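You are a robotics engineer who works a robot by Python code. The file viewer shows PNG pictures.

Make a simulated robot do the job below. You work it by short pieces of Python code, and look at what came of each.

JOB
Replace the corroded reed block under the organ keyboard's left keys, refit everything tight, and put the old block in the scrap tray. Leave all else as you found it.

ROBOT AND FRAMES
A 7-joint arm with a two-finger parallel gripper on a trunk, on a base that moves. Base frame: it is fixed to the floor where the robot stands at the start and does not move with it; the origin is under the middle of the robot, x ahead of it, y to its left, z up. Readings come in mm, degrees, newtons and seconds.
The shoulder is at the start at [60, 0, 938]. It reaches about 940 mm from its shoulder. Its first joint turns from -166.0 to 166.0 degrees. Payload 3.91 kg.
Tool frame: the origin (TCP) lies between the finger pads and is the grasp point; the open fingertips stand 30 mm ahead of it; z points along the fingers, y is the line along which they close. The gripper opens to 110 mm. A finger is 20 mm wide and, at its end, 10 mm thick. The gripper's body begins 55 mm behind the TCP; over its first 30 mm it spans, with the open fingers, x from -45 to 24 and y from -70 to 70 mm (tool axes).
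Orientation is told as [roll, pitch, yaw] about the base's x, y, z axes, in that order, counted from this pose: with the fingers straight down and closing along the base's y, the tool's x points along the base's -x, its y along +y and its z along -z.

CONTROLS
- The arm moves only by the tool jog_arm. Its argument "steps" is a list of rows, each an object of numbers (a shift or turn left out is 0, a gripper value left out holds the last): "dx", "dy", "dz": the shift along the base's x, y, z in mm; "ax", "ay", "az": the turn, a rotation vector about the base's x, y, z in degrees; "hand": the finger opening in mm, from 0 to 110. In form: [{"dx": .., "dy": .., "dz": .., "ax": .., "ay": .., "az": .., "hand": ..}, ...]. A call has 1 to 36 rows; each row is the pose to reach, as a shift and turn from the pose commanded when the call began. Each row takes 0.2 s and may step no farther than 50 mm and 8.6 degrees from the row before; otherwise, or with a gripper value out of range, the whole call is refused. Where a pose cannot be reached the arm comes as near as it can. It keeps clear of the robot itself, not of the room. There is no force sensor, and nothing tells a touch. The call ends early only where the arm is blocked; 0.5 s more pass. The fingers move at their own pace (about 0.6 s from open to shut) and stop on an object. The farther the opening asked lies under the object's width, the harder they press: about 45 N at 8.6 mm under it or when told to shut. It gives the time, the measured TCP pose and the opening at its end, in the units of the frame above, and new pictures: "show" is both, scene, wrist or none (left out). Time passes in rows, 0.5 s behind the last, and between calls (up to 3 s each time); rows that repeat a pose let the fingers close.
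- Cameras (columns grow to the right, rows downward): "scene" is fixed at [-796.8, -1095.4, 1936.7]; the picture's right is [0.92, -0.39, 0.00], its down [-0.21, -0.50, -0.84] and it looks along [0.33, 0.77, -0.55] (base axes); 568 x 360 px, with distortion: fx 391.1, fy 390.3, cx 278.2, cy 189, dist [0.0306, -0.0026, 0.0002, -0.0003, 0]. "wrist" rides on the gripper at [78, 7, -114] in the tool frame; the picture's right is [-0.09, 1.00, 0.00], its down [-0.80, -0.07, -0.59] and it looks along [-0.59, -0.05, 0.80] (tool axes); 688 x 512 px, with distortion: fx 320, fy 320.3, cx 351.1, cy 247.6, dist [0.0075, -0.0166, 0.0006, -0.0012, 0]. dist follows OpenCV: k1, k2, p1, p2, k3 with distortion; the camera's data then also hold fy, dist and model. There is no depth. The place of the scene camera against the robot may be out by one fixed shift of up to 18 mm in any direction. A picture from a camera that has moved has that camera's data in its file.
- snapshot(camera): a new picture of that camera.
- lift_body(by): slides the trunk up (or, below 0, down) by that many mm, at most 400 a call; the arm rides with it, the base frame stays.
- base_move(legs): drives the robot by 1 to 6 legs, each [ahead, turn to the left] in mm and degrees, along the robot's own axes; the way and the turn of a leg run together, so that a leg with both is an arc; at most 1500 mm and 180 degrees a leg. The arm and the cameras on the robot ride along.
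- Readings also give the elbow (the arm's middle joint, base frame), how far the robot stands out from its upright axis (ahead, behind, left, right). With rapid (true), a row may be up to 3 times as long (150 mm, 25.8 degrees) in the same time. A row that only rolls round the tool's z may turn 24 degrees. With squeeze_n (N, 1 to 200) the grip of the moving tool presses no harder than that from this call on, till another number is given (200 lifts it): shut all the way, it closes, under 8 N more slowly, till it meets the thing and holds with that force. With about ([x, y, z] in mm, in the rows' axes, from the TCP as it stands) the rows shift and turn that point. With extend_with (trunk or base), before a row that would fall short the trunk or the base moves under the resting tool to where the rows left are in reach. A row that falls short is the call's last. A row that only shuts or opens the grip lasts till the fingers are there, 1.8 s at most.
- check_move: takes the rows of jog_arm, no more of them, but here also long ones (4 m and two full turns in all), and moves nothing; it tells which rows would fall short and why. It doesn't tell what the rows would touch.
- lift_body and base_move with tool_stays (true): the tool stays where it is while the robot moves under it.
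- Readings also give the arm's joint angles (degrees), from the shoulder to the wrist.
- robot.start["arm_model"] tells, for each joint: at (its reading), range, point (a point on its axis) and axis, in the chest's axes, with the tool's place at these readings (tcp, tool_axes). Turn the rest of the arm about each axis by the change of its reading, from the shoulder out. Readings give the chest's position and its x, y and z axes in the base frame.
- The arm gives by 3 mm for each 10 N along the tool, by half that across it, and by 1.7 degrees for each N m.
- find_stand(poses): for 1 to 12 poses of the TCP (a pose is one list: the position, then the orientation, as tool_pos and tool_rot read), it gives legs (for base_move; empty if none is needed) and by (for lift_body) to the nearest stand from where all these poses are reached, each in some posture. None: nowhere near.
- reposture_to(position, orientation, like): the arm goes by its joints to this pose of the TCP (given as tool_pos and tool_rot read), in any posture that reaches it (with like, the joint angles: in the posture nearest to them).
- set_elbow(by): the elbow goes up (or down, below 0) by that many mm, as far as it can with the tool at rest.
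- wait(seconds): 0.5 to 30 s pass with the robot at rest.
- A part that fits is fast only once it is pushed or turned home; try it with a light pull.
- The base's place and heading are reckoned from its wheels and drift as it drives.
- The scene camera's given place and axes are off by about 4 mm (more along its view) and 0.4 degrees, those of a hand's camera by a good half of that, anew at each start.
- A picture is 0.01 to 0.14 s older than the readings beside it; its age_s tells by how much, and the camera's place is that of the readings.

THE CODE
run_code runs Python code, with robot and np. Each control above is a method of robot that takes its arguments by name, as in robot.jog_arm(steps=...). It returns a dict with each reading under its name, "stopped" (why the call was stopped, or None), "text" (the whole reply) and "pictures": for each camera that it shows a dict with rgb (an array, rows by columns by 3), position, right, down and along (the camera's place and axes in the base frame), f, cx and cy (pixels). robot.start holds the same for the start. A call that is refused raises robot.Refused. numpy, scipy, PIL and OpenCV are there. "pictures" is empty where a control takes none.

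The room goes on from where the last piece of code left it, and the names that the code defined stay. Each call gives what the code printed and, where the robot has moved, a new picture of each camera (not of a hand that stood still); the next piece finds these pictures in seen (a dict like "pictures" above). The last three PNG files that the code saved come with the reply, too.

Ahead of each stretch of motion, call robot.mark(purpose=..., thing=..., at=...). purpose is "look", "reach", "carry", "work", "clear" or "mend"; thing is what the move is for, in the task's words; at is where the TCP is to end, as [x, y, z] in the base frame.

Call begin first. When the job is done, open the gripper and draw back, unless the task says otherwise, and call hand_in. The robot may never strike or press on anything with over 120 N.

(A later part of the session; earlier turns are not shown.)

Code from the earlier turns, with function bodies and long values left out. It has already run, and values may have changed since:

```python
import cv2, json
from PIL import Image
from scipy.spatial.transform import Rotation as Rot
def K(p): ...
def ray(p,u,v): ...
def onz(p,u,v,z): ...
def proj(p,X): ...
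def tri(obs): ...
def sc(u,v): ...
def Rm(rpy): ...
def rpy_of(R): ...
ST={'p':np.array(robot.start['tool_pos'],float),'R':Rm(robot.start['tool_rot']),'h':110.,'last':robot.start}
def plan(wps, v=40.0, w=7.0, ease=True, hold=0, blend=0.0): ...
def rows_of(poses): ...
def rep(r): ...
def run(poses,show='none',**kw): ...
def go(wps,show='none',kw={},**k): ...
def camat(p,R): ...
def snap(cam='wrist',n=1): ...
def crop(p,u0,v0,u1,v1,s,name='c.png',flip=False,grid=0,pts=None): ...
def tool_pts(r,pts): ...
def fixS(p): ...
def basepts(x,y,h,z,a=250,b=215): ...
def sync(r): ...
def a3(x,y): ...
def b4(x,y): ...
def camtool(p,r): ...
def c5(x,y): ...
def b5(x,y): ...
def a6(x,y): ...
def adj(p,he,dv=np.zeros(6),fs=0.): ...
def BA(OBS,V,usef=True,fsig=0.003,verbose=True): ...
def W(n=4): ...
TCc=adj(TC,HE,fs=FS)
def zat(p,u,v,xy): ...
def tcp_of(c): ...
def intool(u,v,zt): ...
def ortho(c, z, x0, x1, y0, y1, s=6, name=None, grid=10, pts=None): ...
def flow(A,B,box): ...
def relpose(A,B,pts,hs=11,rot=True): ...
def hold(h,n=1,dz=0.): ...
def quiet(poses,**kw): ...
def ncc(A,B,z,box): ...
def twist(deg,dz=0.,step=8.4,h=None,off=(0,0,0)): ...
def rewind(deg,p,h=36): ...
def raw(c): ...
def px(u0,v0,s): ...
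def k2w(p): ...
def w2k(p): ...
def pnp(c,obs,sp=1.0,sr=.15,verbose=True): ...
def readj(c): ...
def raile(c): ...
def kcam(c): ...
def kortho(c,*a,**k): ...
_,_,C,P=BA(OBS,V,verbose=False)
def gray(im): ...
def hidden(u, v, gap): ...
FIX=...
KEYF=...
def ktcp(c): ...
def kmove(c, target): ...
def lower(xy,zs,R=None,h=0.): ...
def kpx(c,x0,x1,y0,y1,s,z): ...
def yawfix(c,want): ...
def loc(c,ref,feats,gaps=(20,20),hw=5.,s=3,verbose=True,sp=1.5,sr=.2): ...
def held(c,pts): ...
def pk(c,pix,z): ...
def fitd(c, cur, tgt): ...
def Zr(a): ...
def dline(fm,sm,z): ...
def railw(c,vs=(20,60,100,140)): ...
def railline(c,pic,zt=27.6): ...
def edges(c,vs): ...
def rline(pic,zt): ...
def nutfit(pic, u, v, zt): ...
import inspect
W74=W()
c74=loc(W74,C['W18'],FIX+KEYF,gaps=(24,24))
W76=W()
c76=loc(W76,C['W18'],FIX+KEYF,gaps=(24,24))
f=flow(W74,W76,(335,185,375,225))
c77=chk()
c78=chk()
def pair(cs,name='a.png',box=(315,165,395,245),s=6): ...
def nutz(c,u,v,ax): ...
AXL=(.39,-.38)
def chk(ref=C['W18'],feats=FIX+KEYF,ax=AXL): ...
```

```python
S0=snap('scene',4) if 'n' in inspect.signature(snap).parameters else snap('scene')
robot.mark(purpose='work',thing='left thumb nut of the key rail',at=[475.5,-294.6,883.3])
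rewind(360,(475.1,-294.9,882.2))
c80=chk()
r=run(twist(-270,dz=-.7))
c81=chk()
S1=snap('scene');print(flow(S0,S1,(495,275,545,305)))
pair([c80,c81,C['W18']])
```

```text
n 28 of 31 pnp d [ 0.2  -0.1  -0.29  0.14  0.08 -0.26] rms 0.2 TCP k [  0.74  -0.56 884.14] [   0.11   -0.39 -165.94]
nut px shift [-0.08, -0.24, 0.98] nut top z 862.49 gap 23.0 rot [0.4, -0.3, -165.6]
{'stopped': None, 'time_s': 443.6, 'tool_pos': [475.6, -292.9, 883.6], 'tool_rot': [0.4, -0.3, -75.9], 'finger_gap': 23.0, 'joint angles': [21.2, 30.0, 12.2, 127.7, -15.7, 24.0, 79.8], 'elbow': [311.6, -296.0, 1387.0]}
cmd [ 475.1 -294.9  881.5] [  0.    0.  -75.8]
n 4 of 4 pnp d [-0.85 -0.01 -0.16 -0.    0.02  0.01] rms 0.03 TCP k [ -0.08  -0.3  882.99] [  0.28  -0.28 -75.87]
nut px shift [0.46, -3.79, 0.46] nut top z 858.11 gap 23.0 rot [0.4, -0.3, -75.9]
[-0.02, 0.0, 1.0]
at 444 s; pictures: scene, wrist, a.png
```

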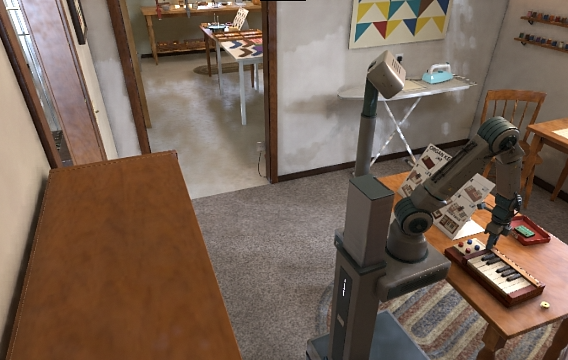

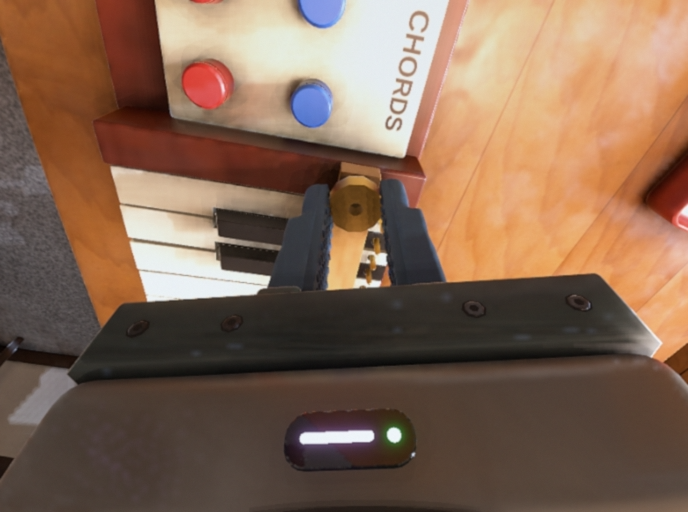

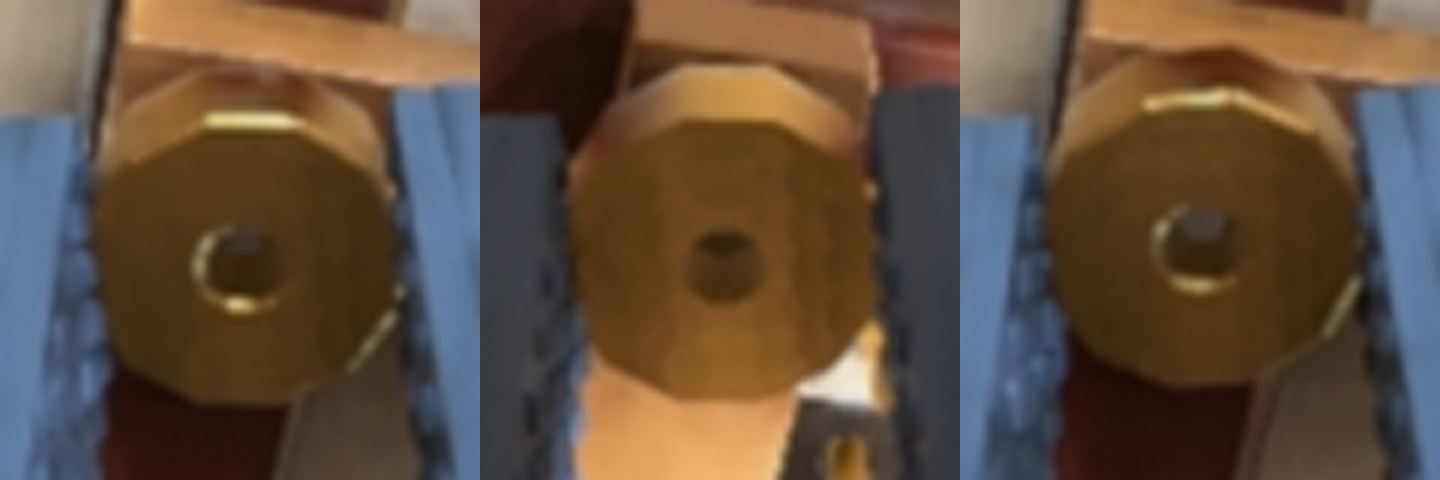

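```python
def creep(n,deg=-30,dz=-.07,box=(495,275,545,305),g0=23.0):
    out=[]
    for i in range(n):
        R0=ST['R'];p0=ST['p'].copy();m=int(np.ceil(abs(deg)/7.6))
        ps=[(p0+[0,0,dz*(k+1)/m],Rot.from_euler('z',deg*(k+1)/m,degrees=True)*R0,0.) for k in range(m)]
        r=quiet(ps);w=W();s=snap('scene');f=flow(S0,s,box)
        lag=(r['tool_rot'][2]-rpy_of(ST['R'])[2]+180)%360-180
        print('yaw cmd %.1f lag %.2f gap %.1f pos'%(rpy_of(ST['R'])[2],lag,r['finger_gap']),r['tool_pos'],'kb',f)
        out.append(w)
        if lag>.55 or abs(r['finger_gap']-g0)>.45 or (f[2]>.9 and np.hypot(f[0],f[1])>.35): print('sign');break
    return out
ws=creep(3)
pair([c81]+ws,s=4)
```

```text
yaw cmd -105.8 lag -0.10 gap 23.0 pos [475.6, -292.8, 883.6] kb [-0.02, 0.01, 1.0]
yaw cmd -135.8 lag 0.10 gap 23.0 pos [475.7, -292.8, 883.5] kb [-0.02, 0.0, 1.0]
yaw cmd -165.8 lag 0.10 gap 23.0 pos [475.7, -293.2, 883.0] kb [-0.03, 0.02, 1.0]
at 447 s; pictures: scene, wrist, a.png
```

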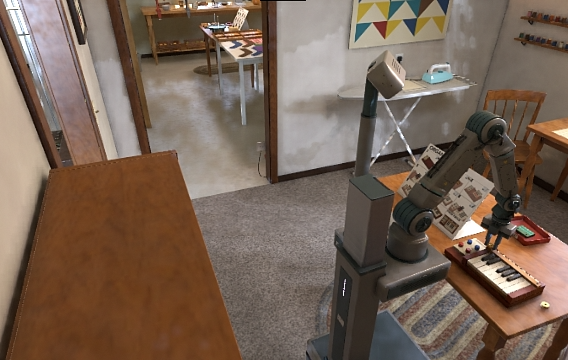

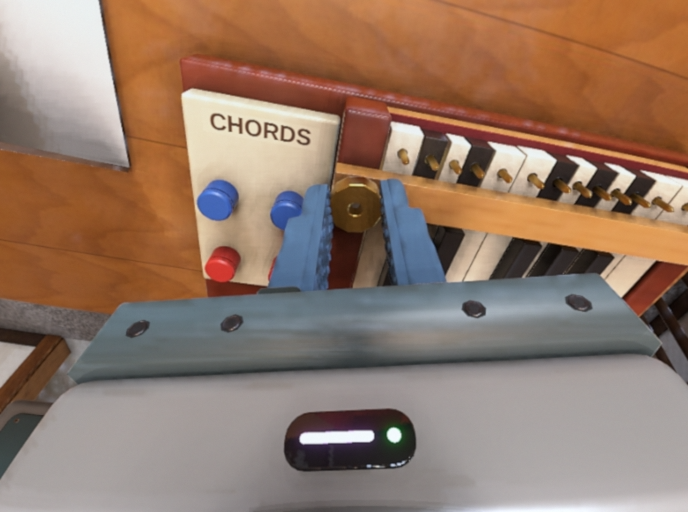

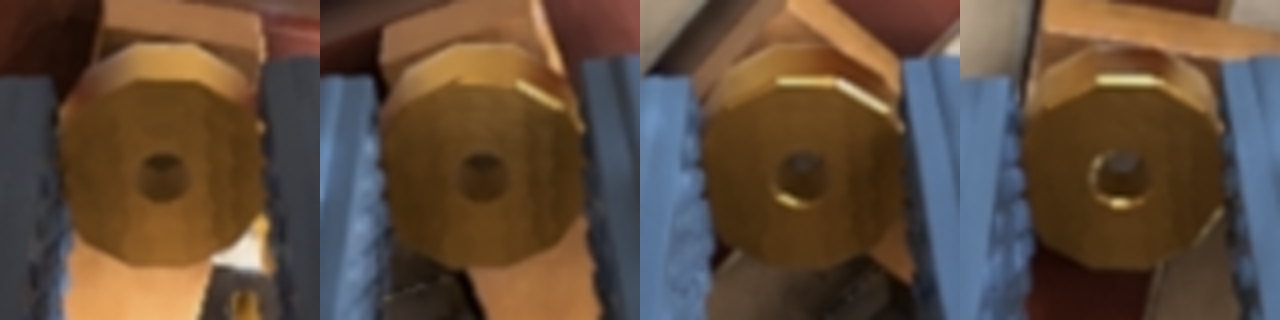

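```python
c82=chk()
def holepic(cs,cen,name='a.png',s=16,hw=13):
    ims=[]
    for c,(u,v) in zip(cs,cen):
        M=np.array([[s,0,-(u-hw)*s],[0,s,-(v-hw)*s]],'f4')
        im=cv2.warpAffine(c['rgb'],M,(2*hw*s,2*hw*s),flags=cv2.INTER_CUBIC).astype('f4')
        ims.append(np.clip(im*1.8,0,255).astype('u1'))
    Image.fromarray(np.hstack(ims)).save(name)
holepic([c78,c80,c82,C['W18']],[(355.15,209),(355.2,208.9),(355.2,208.9),(354.3,205.3)],s=13)
print(flow(c82,C['W18'],(346,200,364,218)))
```

```text
n 28 of 31 pnp d [-0.5   0.41 -1.39  0.22  0.12 -0.22] rms 0.22 TCP k [  0.69  -0.58 883.16] [   0.13   -0.35 -165.94]
nut px shift [-0.14, -0.25, 0.96] nut top z 861.57 gap 23.0 rot [0.4, -0.2, -165.7]
[-0.34, -3.28, 0.96]
at 447 s; pictures: a.png
```

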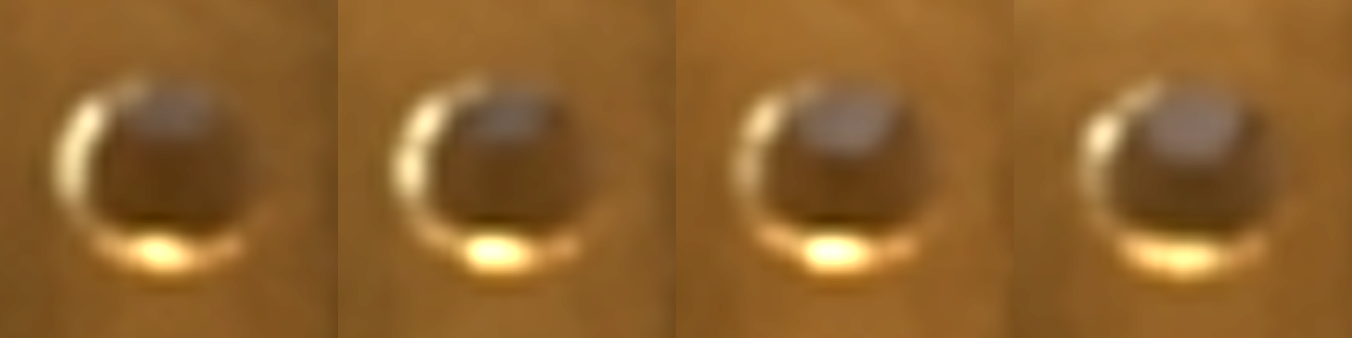

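```python
robot.mark(purpose='work',thing='left thumb nut of the key rail',at=[475.5,-294.6,883.2])
rewind(360,(475.1,-294.9,881.7))
c83=chk()
ws=creep(12,deg=-22.5,dz=-.05)
pair([c83]+ws[-4:],s=3)
```

```text
n 28 of 31 pnp d [-0.07  1.   -0.53  0.16  0.1  -0.2 ] rms 0.24 TCP k [  0.1   -0.8  883.26] [  -0.01   -0.29 -165.99]
nut px shift [-0.19, -1.53, 0.98] nut top z 861.53 gap 23.0 rot [0.2, -0.1, -165.9]
yaw cmd 171.7 lag 0.90 gap 23.4 pos [475.4, -295.1, 881.8] kb [0.0, 0.04, 1.0]
sign
at 453 s; pictures: scene, wrist, a.png
```

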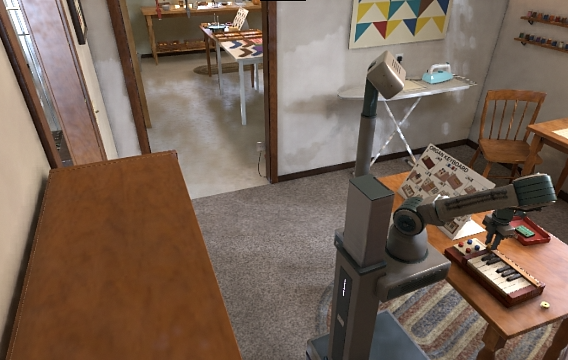

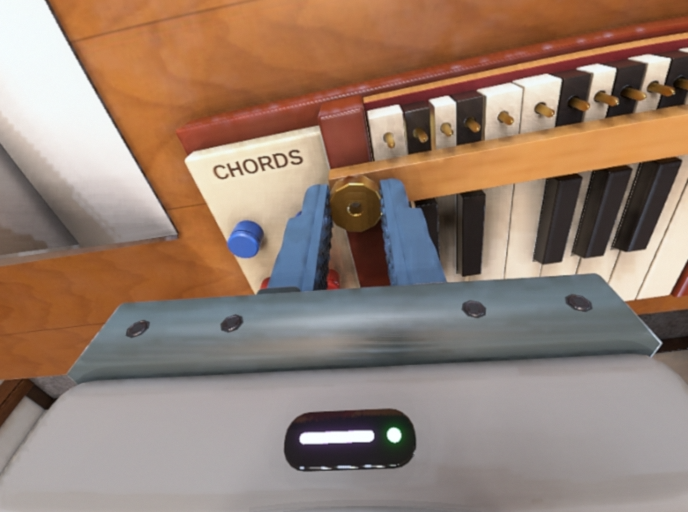

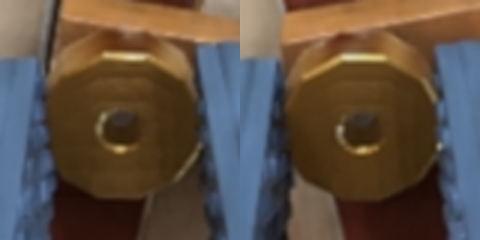

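```python
c84=loc(ws[-1],C['W17'],FIX+KEYF,gaps=(24,38))
pair([c83,c84],s=9)
def nutortho(cs,z,ax=(0,0),name='b.png',s=14,hw=17):
    Image.fromarray(np.hstack([np.clip(ortho(kcam(c),z,ax[0]-hw,ax[0]+hw,ax[1]-hw,ax[1]+hw,s,grid=0).astype('f4')*1.4,0,255).astype('u1') for c in cs])).save(name)
nutortho([c83,c84,C['W17']],861.3)
holepic([c83,c84,C['W18']],[(355.1,207.6),(355.1,207.9),(354.3,205.3)],name='c.png',s=13)
```

```text
n 17 of 24 pnp d [-1.01  0.37  1.44  0.31 -0.06  0.25] rms 0.25 TCP k [  0.04  -0.52 883.54] [ -0.09  -0.22 172.82]
at 453 s; pictures: a.png, b.png, c.png
```

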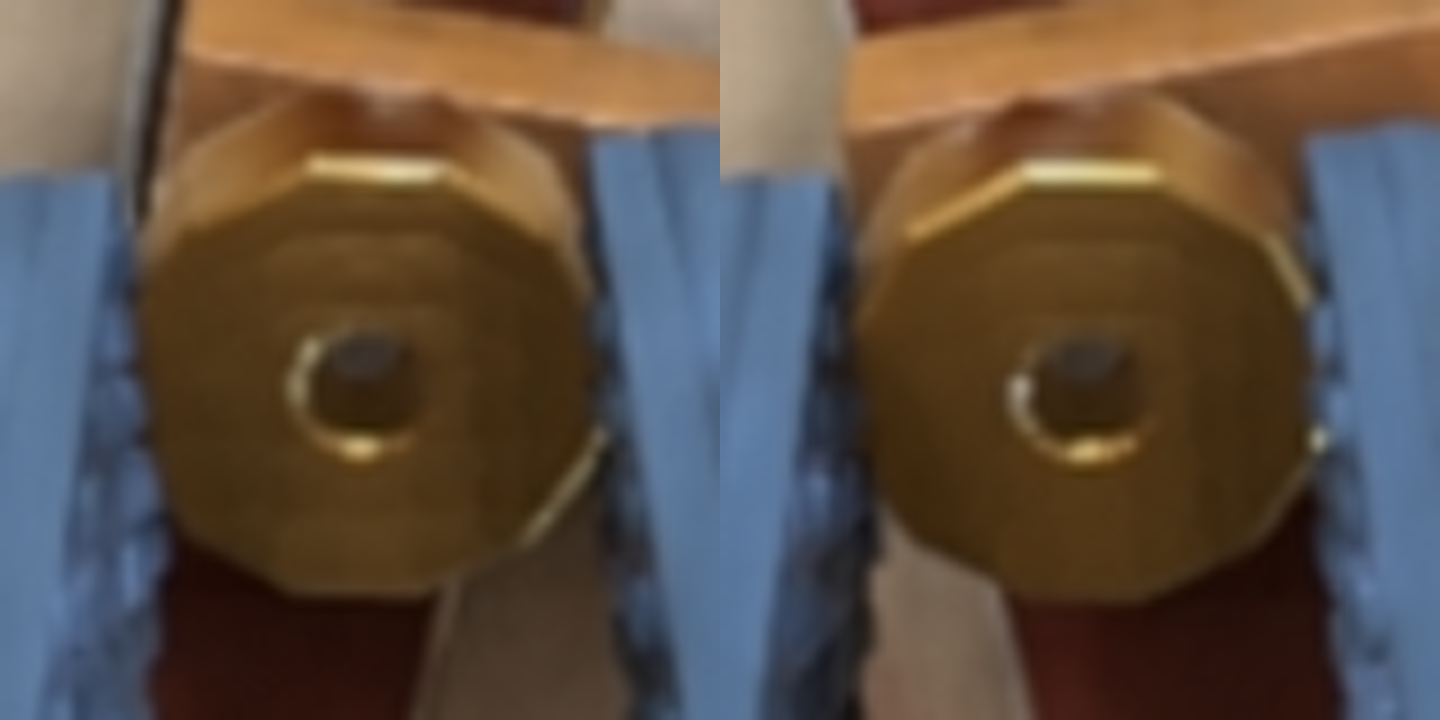

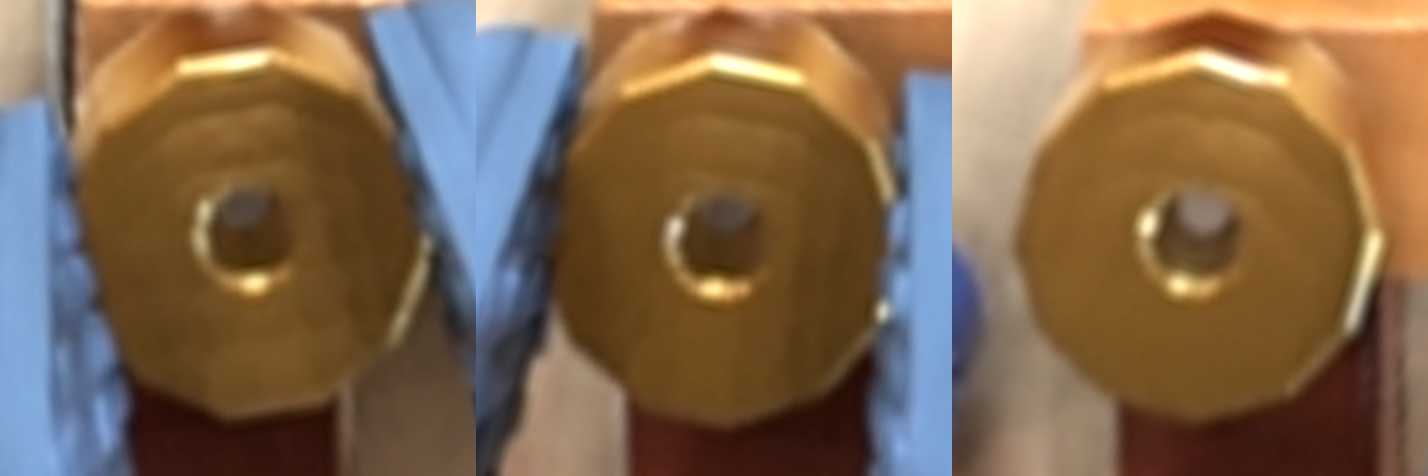

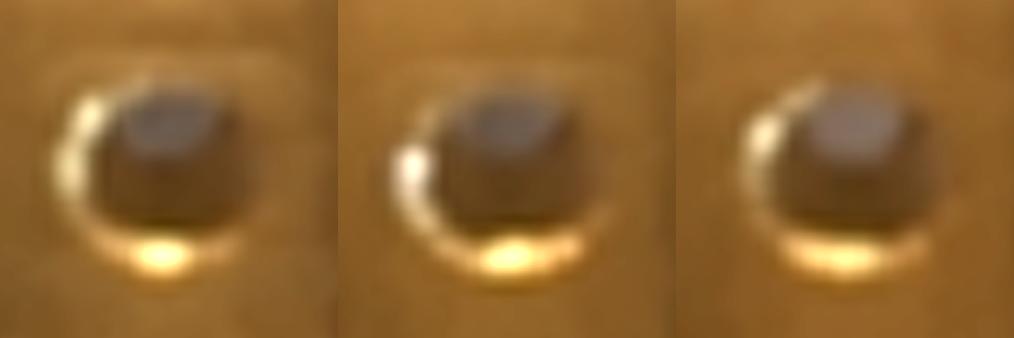

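```python
w1=creep(1,deg=-12,dz=0,g0=23.4)
c85=loc(w1[-1],C['W17'],FIX+KEYF,gaps=(24,38))
nutortho([c84,c85,C['W17']],861.3);pair([c84,c85],s=9)
```

```text
yaw cmd 159.7 lag 0.80 gap 23.8 pos [476.2, -295.3, 883.2] kb [-0.01, 0.05, 1.0]
sign
n 19 of 23 pnp d [-1.43  0.05  0.7   0.3  -0.05  0.23] rms 0.28 TCP k [  0.72  -0.82 883.34] [ -0.16  -0.32 160.72]
at 454 s; pictures: scene, wrist, b.png, a.png
```

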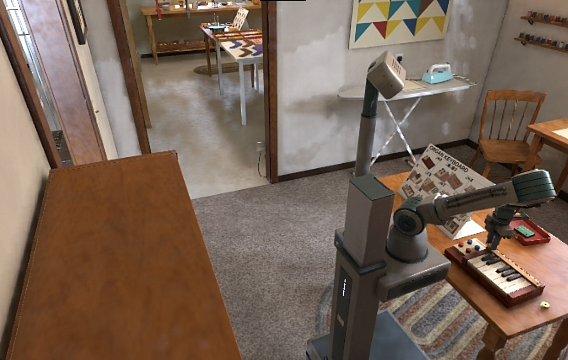

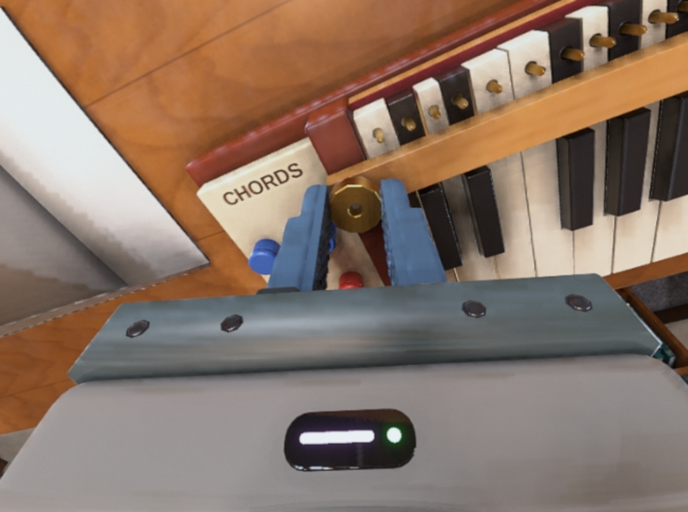

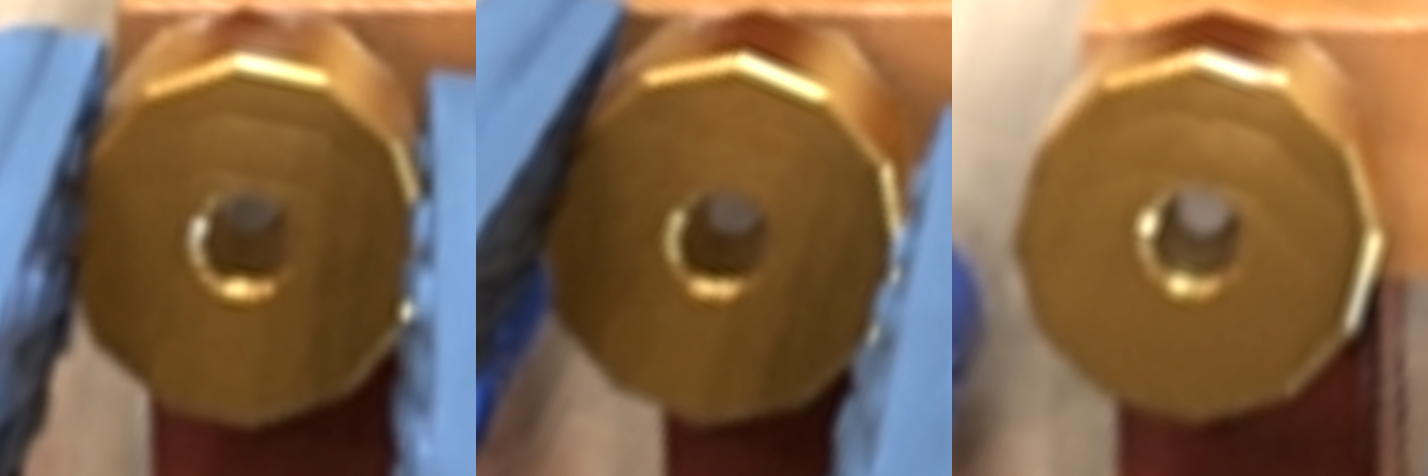

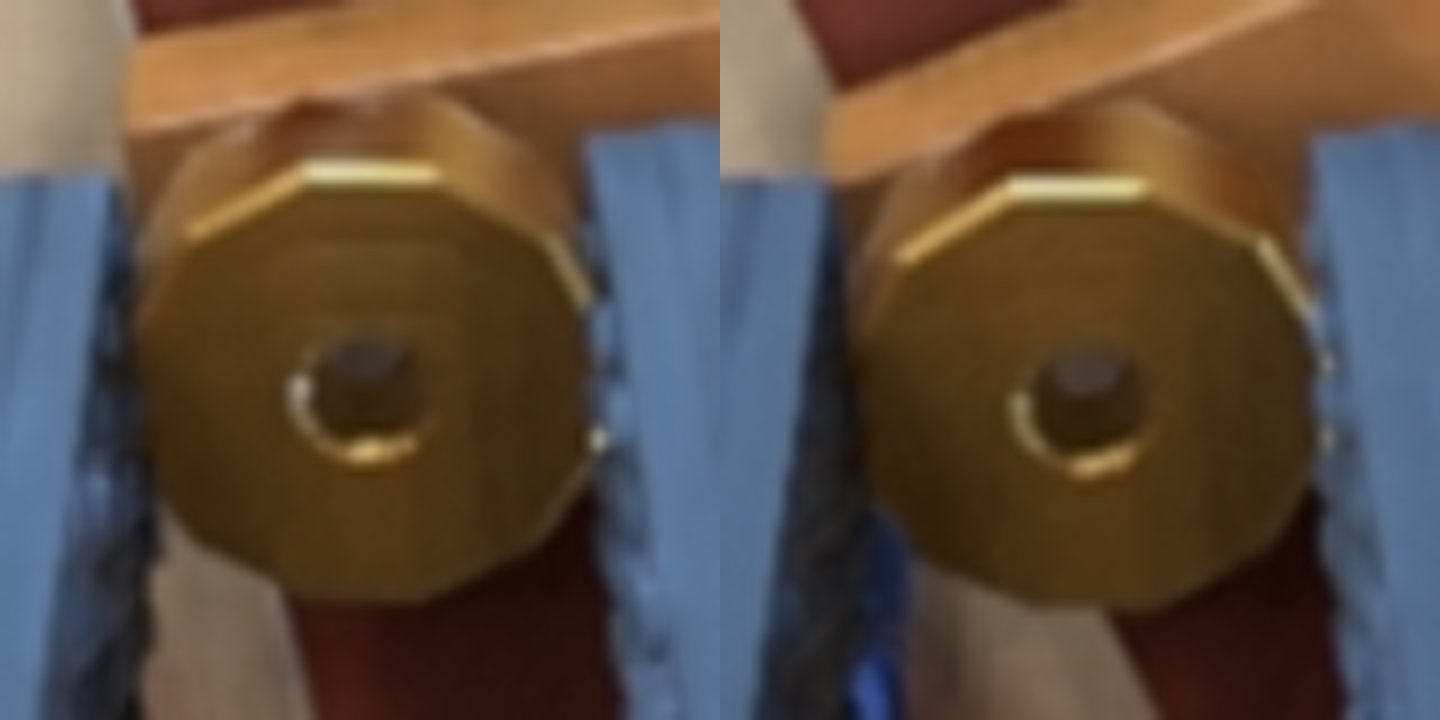

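```python
from scipy.ndimage import map_coordinates
from scipy.optimize import minimize
def phase(pic,u=355.2,v=208.5,zt=22.3):
    g=cv2.GaussianBlur(pic['rgb'].astype('f4'),(0,0),.7);gx=cv2.Sobel(g,cv2.CV_32F,1,0);gy=cv2.Sobel(g,cv2.CV_32F,0,1);M=np.sqrt((gx**2+gy**2).sum(2))
    def poly(x):
        a=np.radians(x[3]+30*np.arange(13));Vv=np.stack([x[0]+x[2]*np.cos(a),x[1]+x[2]*np.sin(a),np.full(13,zt)],1)
        P=np.concatenate([Vv[i]+(Vv[i+1]-Vv[i])*np.linspace(0,1,8,endpoint=False)[:,None] for i in range(12)])
        return P
    def cost(x):
        P=poly(x);q=proj(TCc,P);w=np.clip((11.8-abs(P[:,1]-x[1]))/1.5,0,1);return -(np.sqrt(map_coordinates(M,[q[:,1],q[:,0]],order=1))*w).sum()/w.sum()
    c=intool(u,v,zt);res=sorted((minimize(cost,[c[0],c[1],12.9,ph],method='Nelder-Mead',options=dict(initial_simplex=np.array([c[0],c[1],12.9,ph])+np.r_[np.zeros((1,4)),np.diag([.4,.4,.3,4])])) for ph in(0,7.5,15,22.5)),key=lambda s:s.fun)
    x=res[0].x;yaw=rpy_of(tcp_of(pic)[1])[2]
    return np.round([x[0],x[1],x[2],x[3]%30,(yaw-x[3])%30],1)
for n,c in [('W17',None),('W18',C['W18']),('74',c74),('76',c76),('78',c78),('82',c82),('83',c83),('84',c84),('85',c85)]:
    if c is None: print(n,phase(C['W17'],355.5,191,43.));continue
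    print(n,phase(c,v=205.3 if n=='W18' else 208.5))
```

```text
W17 [-2.   0.3 12.6 14.4 29.8]
W18 [ 1.1  0.4 13.3 19.4 24.3]
74 [-0.8 -0.5 12.5 11.7  2.2]
76 [-1.1 -0.4 12.7 20.8 23.2]
78 [-1.1 -0.5 12.8 20.7 23.4]
82 [-1.  -0.5 12.7 24.  20. ]
83 [-0.5  0.1 12.9 22.  22. ]
84 [-0.7  0.1 12.8 19.7  3.1]
85 [-0.8  0.2 13.3 18.8 21.9]
at 454 s; pictures: none, as the robot has not moved
```

```python
w2=creep(1,deg=-13,dz=0,g0=23.4)
c86=loc(w2[-1],C['W17'],FIX+KEYF,gaps=(24,38))
nutortho([c84,c85,c86],861.3);pair([c85,c86],s=9)
```

```text
yaw cmd 146.7 lag 0.30 gap 24.5 pos [476.2, -295.5, 883.3] kb [0.01, 0.05, 1.0]
sign
n 9 of 14 pnp d [-1.27 -0.8   0.46  0.55 -0.25  0.01] rms 0.24 TCP k [  0.63  -2.   883.5 ] [ -0.68  -0.48 147.08]
at 455 s; pictures: scene, wrist, b.png, a.png
```

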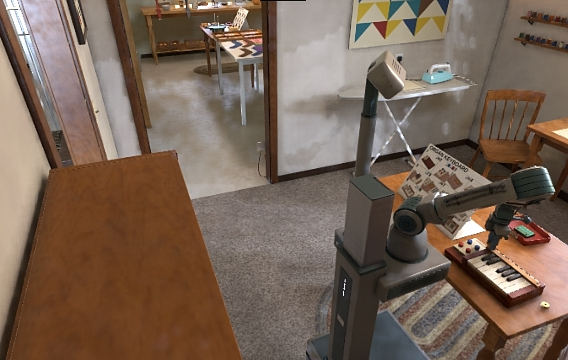

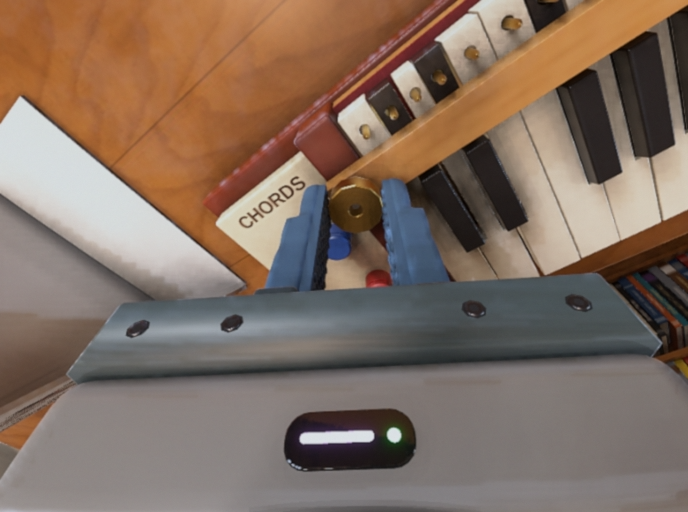

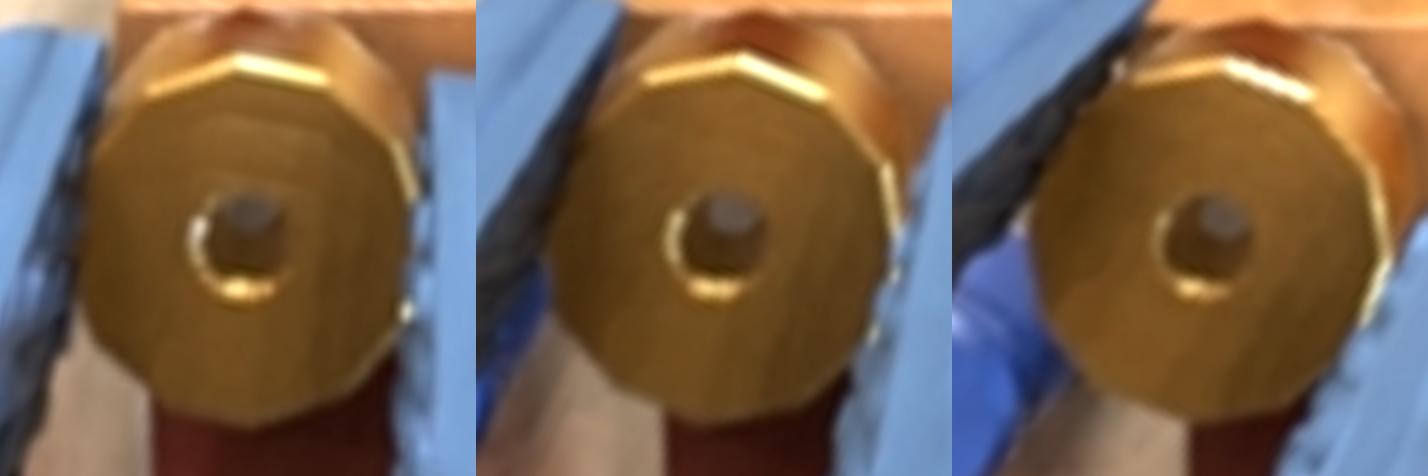

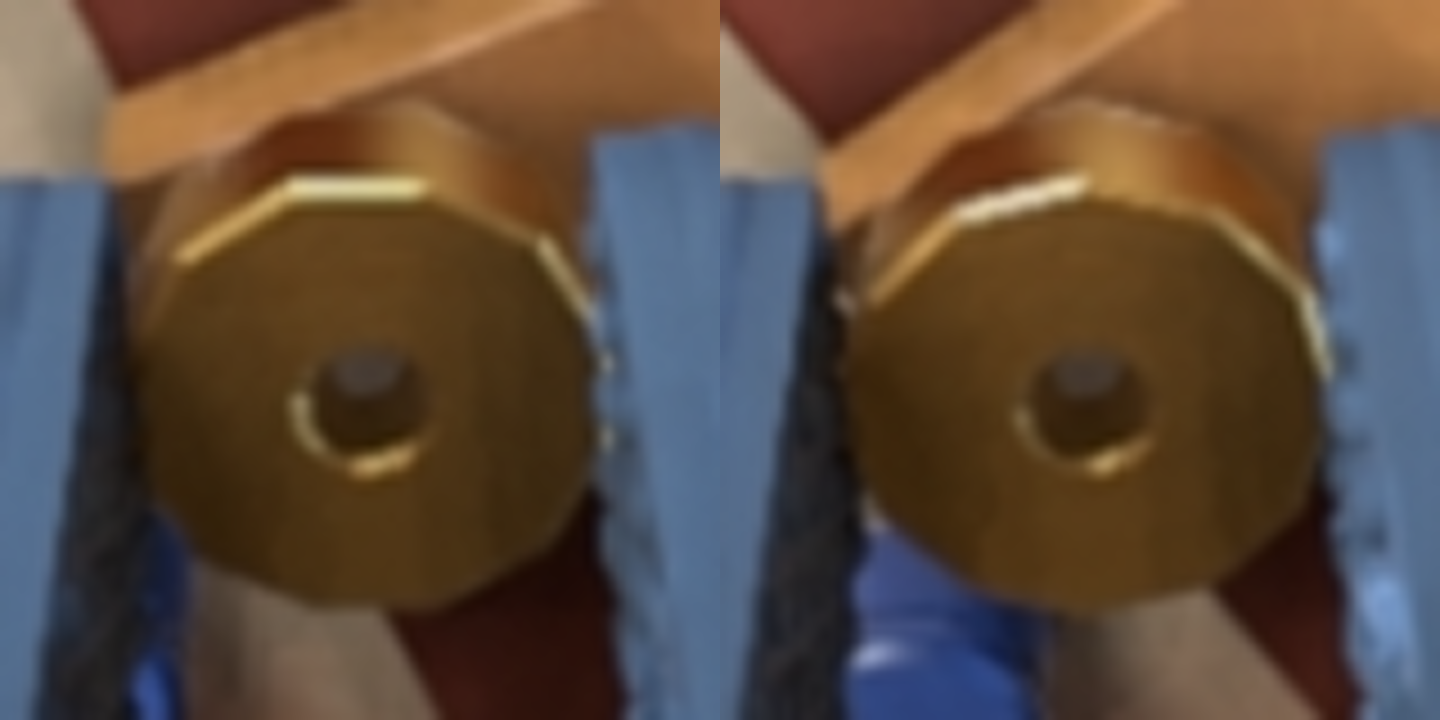

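```python
def step(deg,dz=0.,box=(495,275,545,305)):
    R0=ST['R'];p0=ST['p'].copy();m=int(np.ceil(abs(deg)/7.6))
    r=quiet([(p0+[0,0,dz*(k+1)/m],Rot.from_euler('z',deg*(k+1)/m,degrees=True)*R0,0.) for k in range(m)])
    w=W();f=flow(S0,snap('scene'),box);lag=(r['tool_rot'][2]-rpy_of(ST['R'])[2]+180)%360-180
    print('yaw cmd %.1f lag %.2f gap %.1f pos'%(rpy_of(ST['R'])[2],lag,r['finger_gap']),r['tool_pos'],'kb',f);return w
c87=step(-21)
nutortho([c85,c86,c87],861.3);pair([c86,c87],s=9)
```

```text
yaw cmd 125.7 lag -0.60 gap 23.4 pos [475.7, -295.4, 883.2] kb [0.0, 0.04, 1.0]
at 456 s; pictures: scene, wrist, b.png, a.png
```

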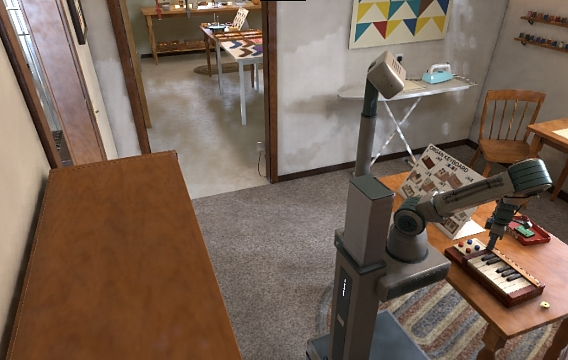

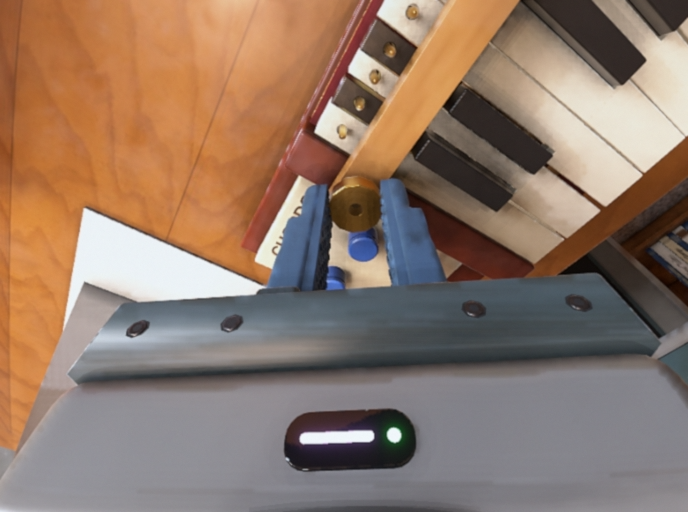

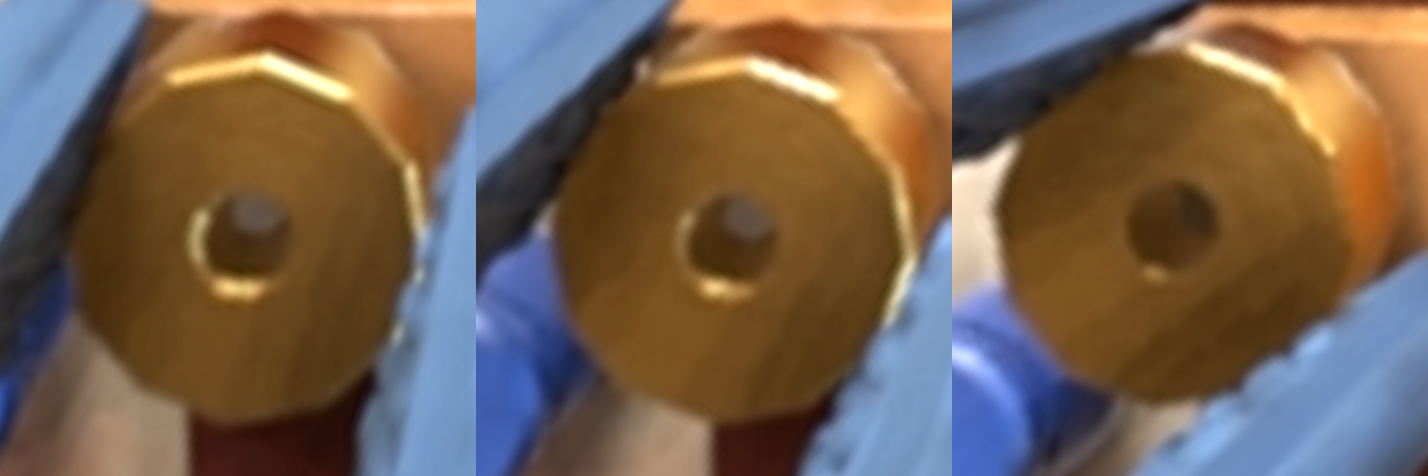

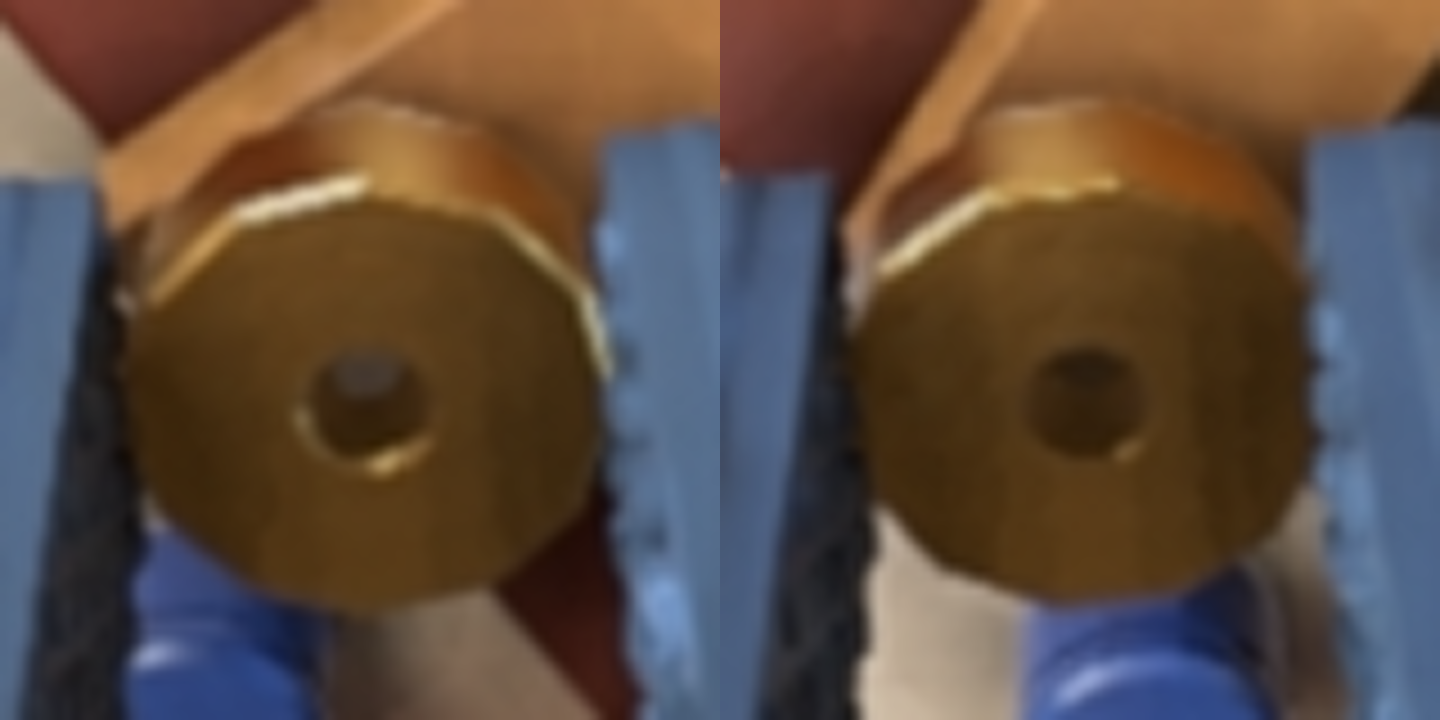

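```python
c88=step(-13)
nutortho([c85,c87,c88],861.3);pair([c87,c88],s=9)
```

```text
yaw cmd 112.7 lag 0.80 gap 23.8 pos [475.8, -295.1, 883.3] kb [0.01, 0.04, 1.0]
at 456 s; pictures: scene, wrist, b.png, a.png
```

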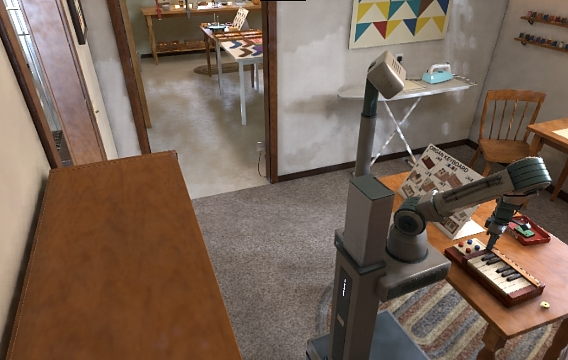

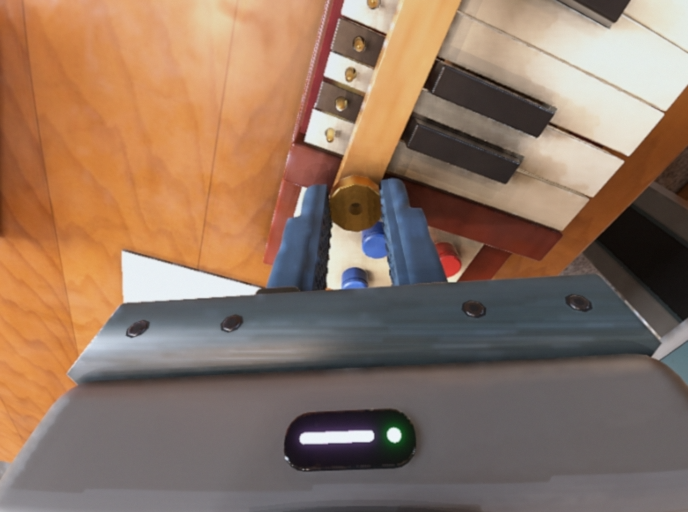

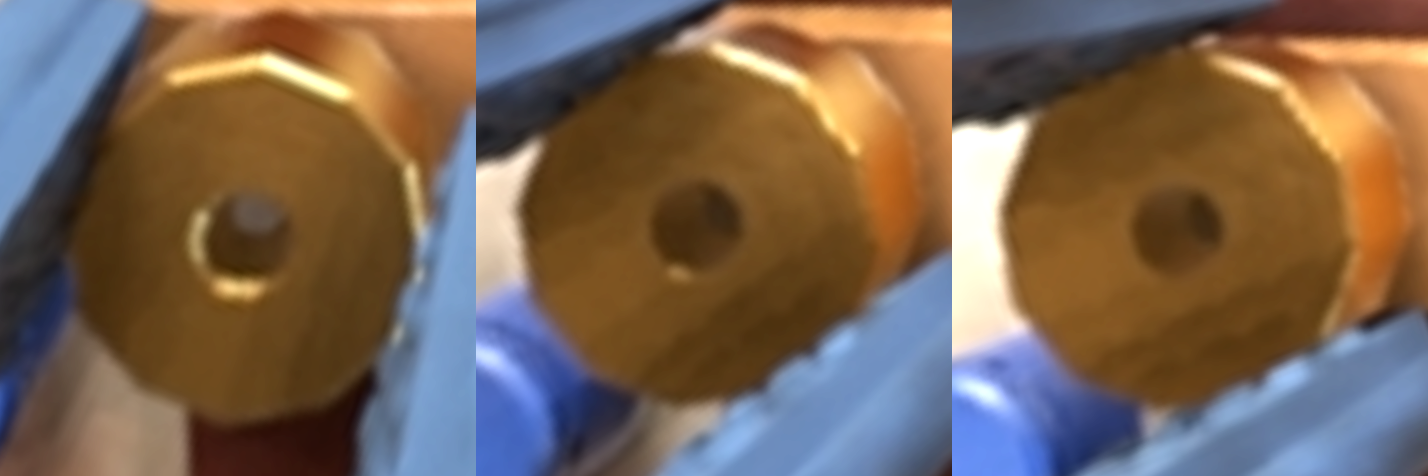

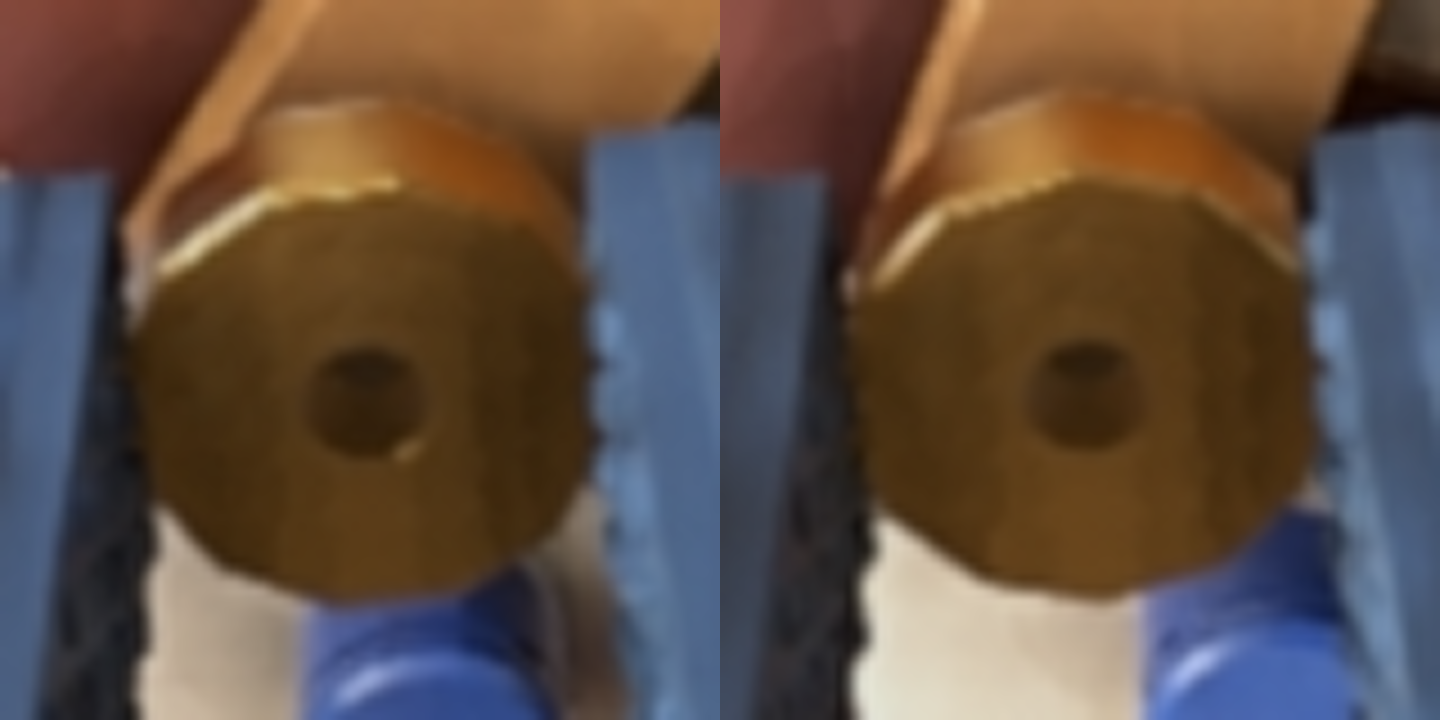

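```python
robot.mark(purpose='clear',thing='left thumb nut of the key rail',at=[475.5,-296,910])
quiet([(ST['p'],Rot.from_euler('z',1,degrees=True)*ST['R'],36.)])
robot.mark(purpose='reach',thing='right thumb nut of the key rail',at=[472,-562.8,836])
ps=plan([((475.1,-295,908),None,36),((474,-330,918),(0,0,110),36),((470.5,-545,915),(0,0,91),38),((470.1,-562.2,890),(0,0,90),38),((470.1,-562.2,835),(0,0,90),38)],v=32,w=7,blend=.6)
print(len(ps));print(np.array([p[0] for p in ps]))
r=run(ps)
W89=W();x,q=nutfit(W89,354.7,189.7,43.5);print(x,tcp_of(W89)[0]);crop(W89,315,150,395,230,9,'a.png',pts=q,grid=10)
```

```text
13
[[ 475.1 -294.9  894.4]
 [ 474.7 -307.5  910.5]
 [ 473.9 -337.4  917.2]
 [ 473.4 -369.2  917.5]
 [ 472.8 -401.   917. ]
 [ 472.3 -432.9  916.6]
 [ 471.8 -464.7  916.1]
 [ 471.3 -496.6  915.7]
 [ 470.8 -528.3  915. ]
 [ 470.3 -553.2  902. ]
 [ 470.1 -562.   873.2]
 [ 470.1 -562.2  847.7]
 [ 470.1 -562.2  835. ]]
{'stopped': None, 'time_s': 459.8, 'tool_pos': [472.2, -561.0, 835.5], 'tool_rot': [0.1, -0.3, 89.8], 'finger_gap': 37.8, 'joint angles': [76.2, 58.1, 48.1, 103.4, -58.4, 48.4, -87.7], 'elbow': [210.0, -540.6, 1256.1]}
cmd [ 470.1 -562.2  835. ] [ 0.  0. 90.]
[ 0.3  0.  44.4  8.8] [ 470.9 -561.6  837.5]
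at 460 s; pictures: scene, wrist, a.png
```

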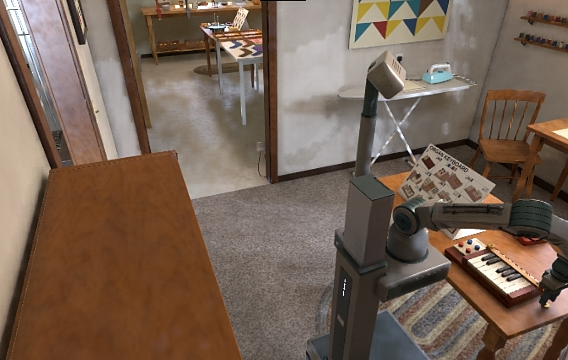

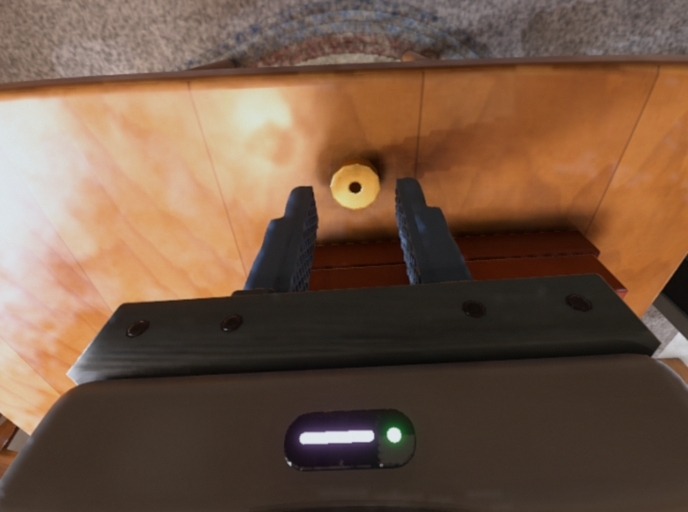

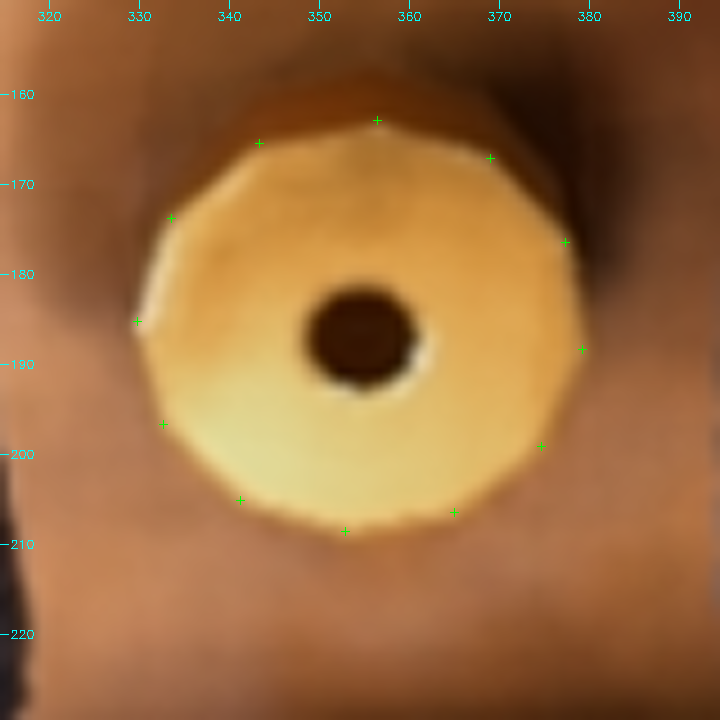

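```python
robot.mark(purpose='reach',thing='right thumb nut of the key rail',at=[472,-562.8,815.5])
ps=plan([((470.1,-562.5,813.5),None,33)],v=10,w=5)
r=run(ps+[(ps[-1][0],ps[-1][1],0.)])
W90=W();print(tcp_of(W90)[0]);crop(W90,315,165,395,245,9,'a.png',grid=10)
```

```text
{'stopped': None, 'time_s': 461.4, 'tool_pos': [471.0, -560.5, 814.5], 'tool_rot': [0.0, -0.2, 89.8], 'finger_gap': 23.1, 'joint angles': [75.1, 59.9, 46.0, 103.1, -60.2, 46.3, -86.6], 'elbow': [218.8, -548.4, 1241.2]}
cmd [ 470.1 -562.5  813.5] [ 0.  0. 90.]
[ 471.2 -561.1  814.1]
at 461 s; pictures: scene, wrist, a.png
```

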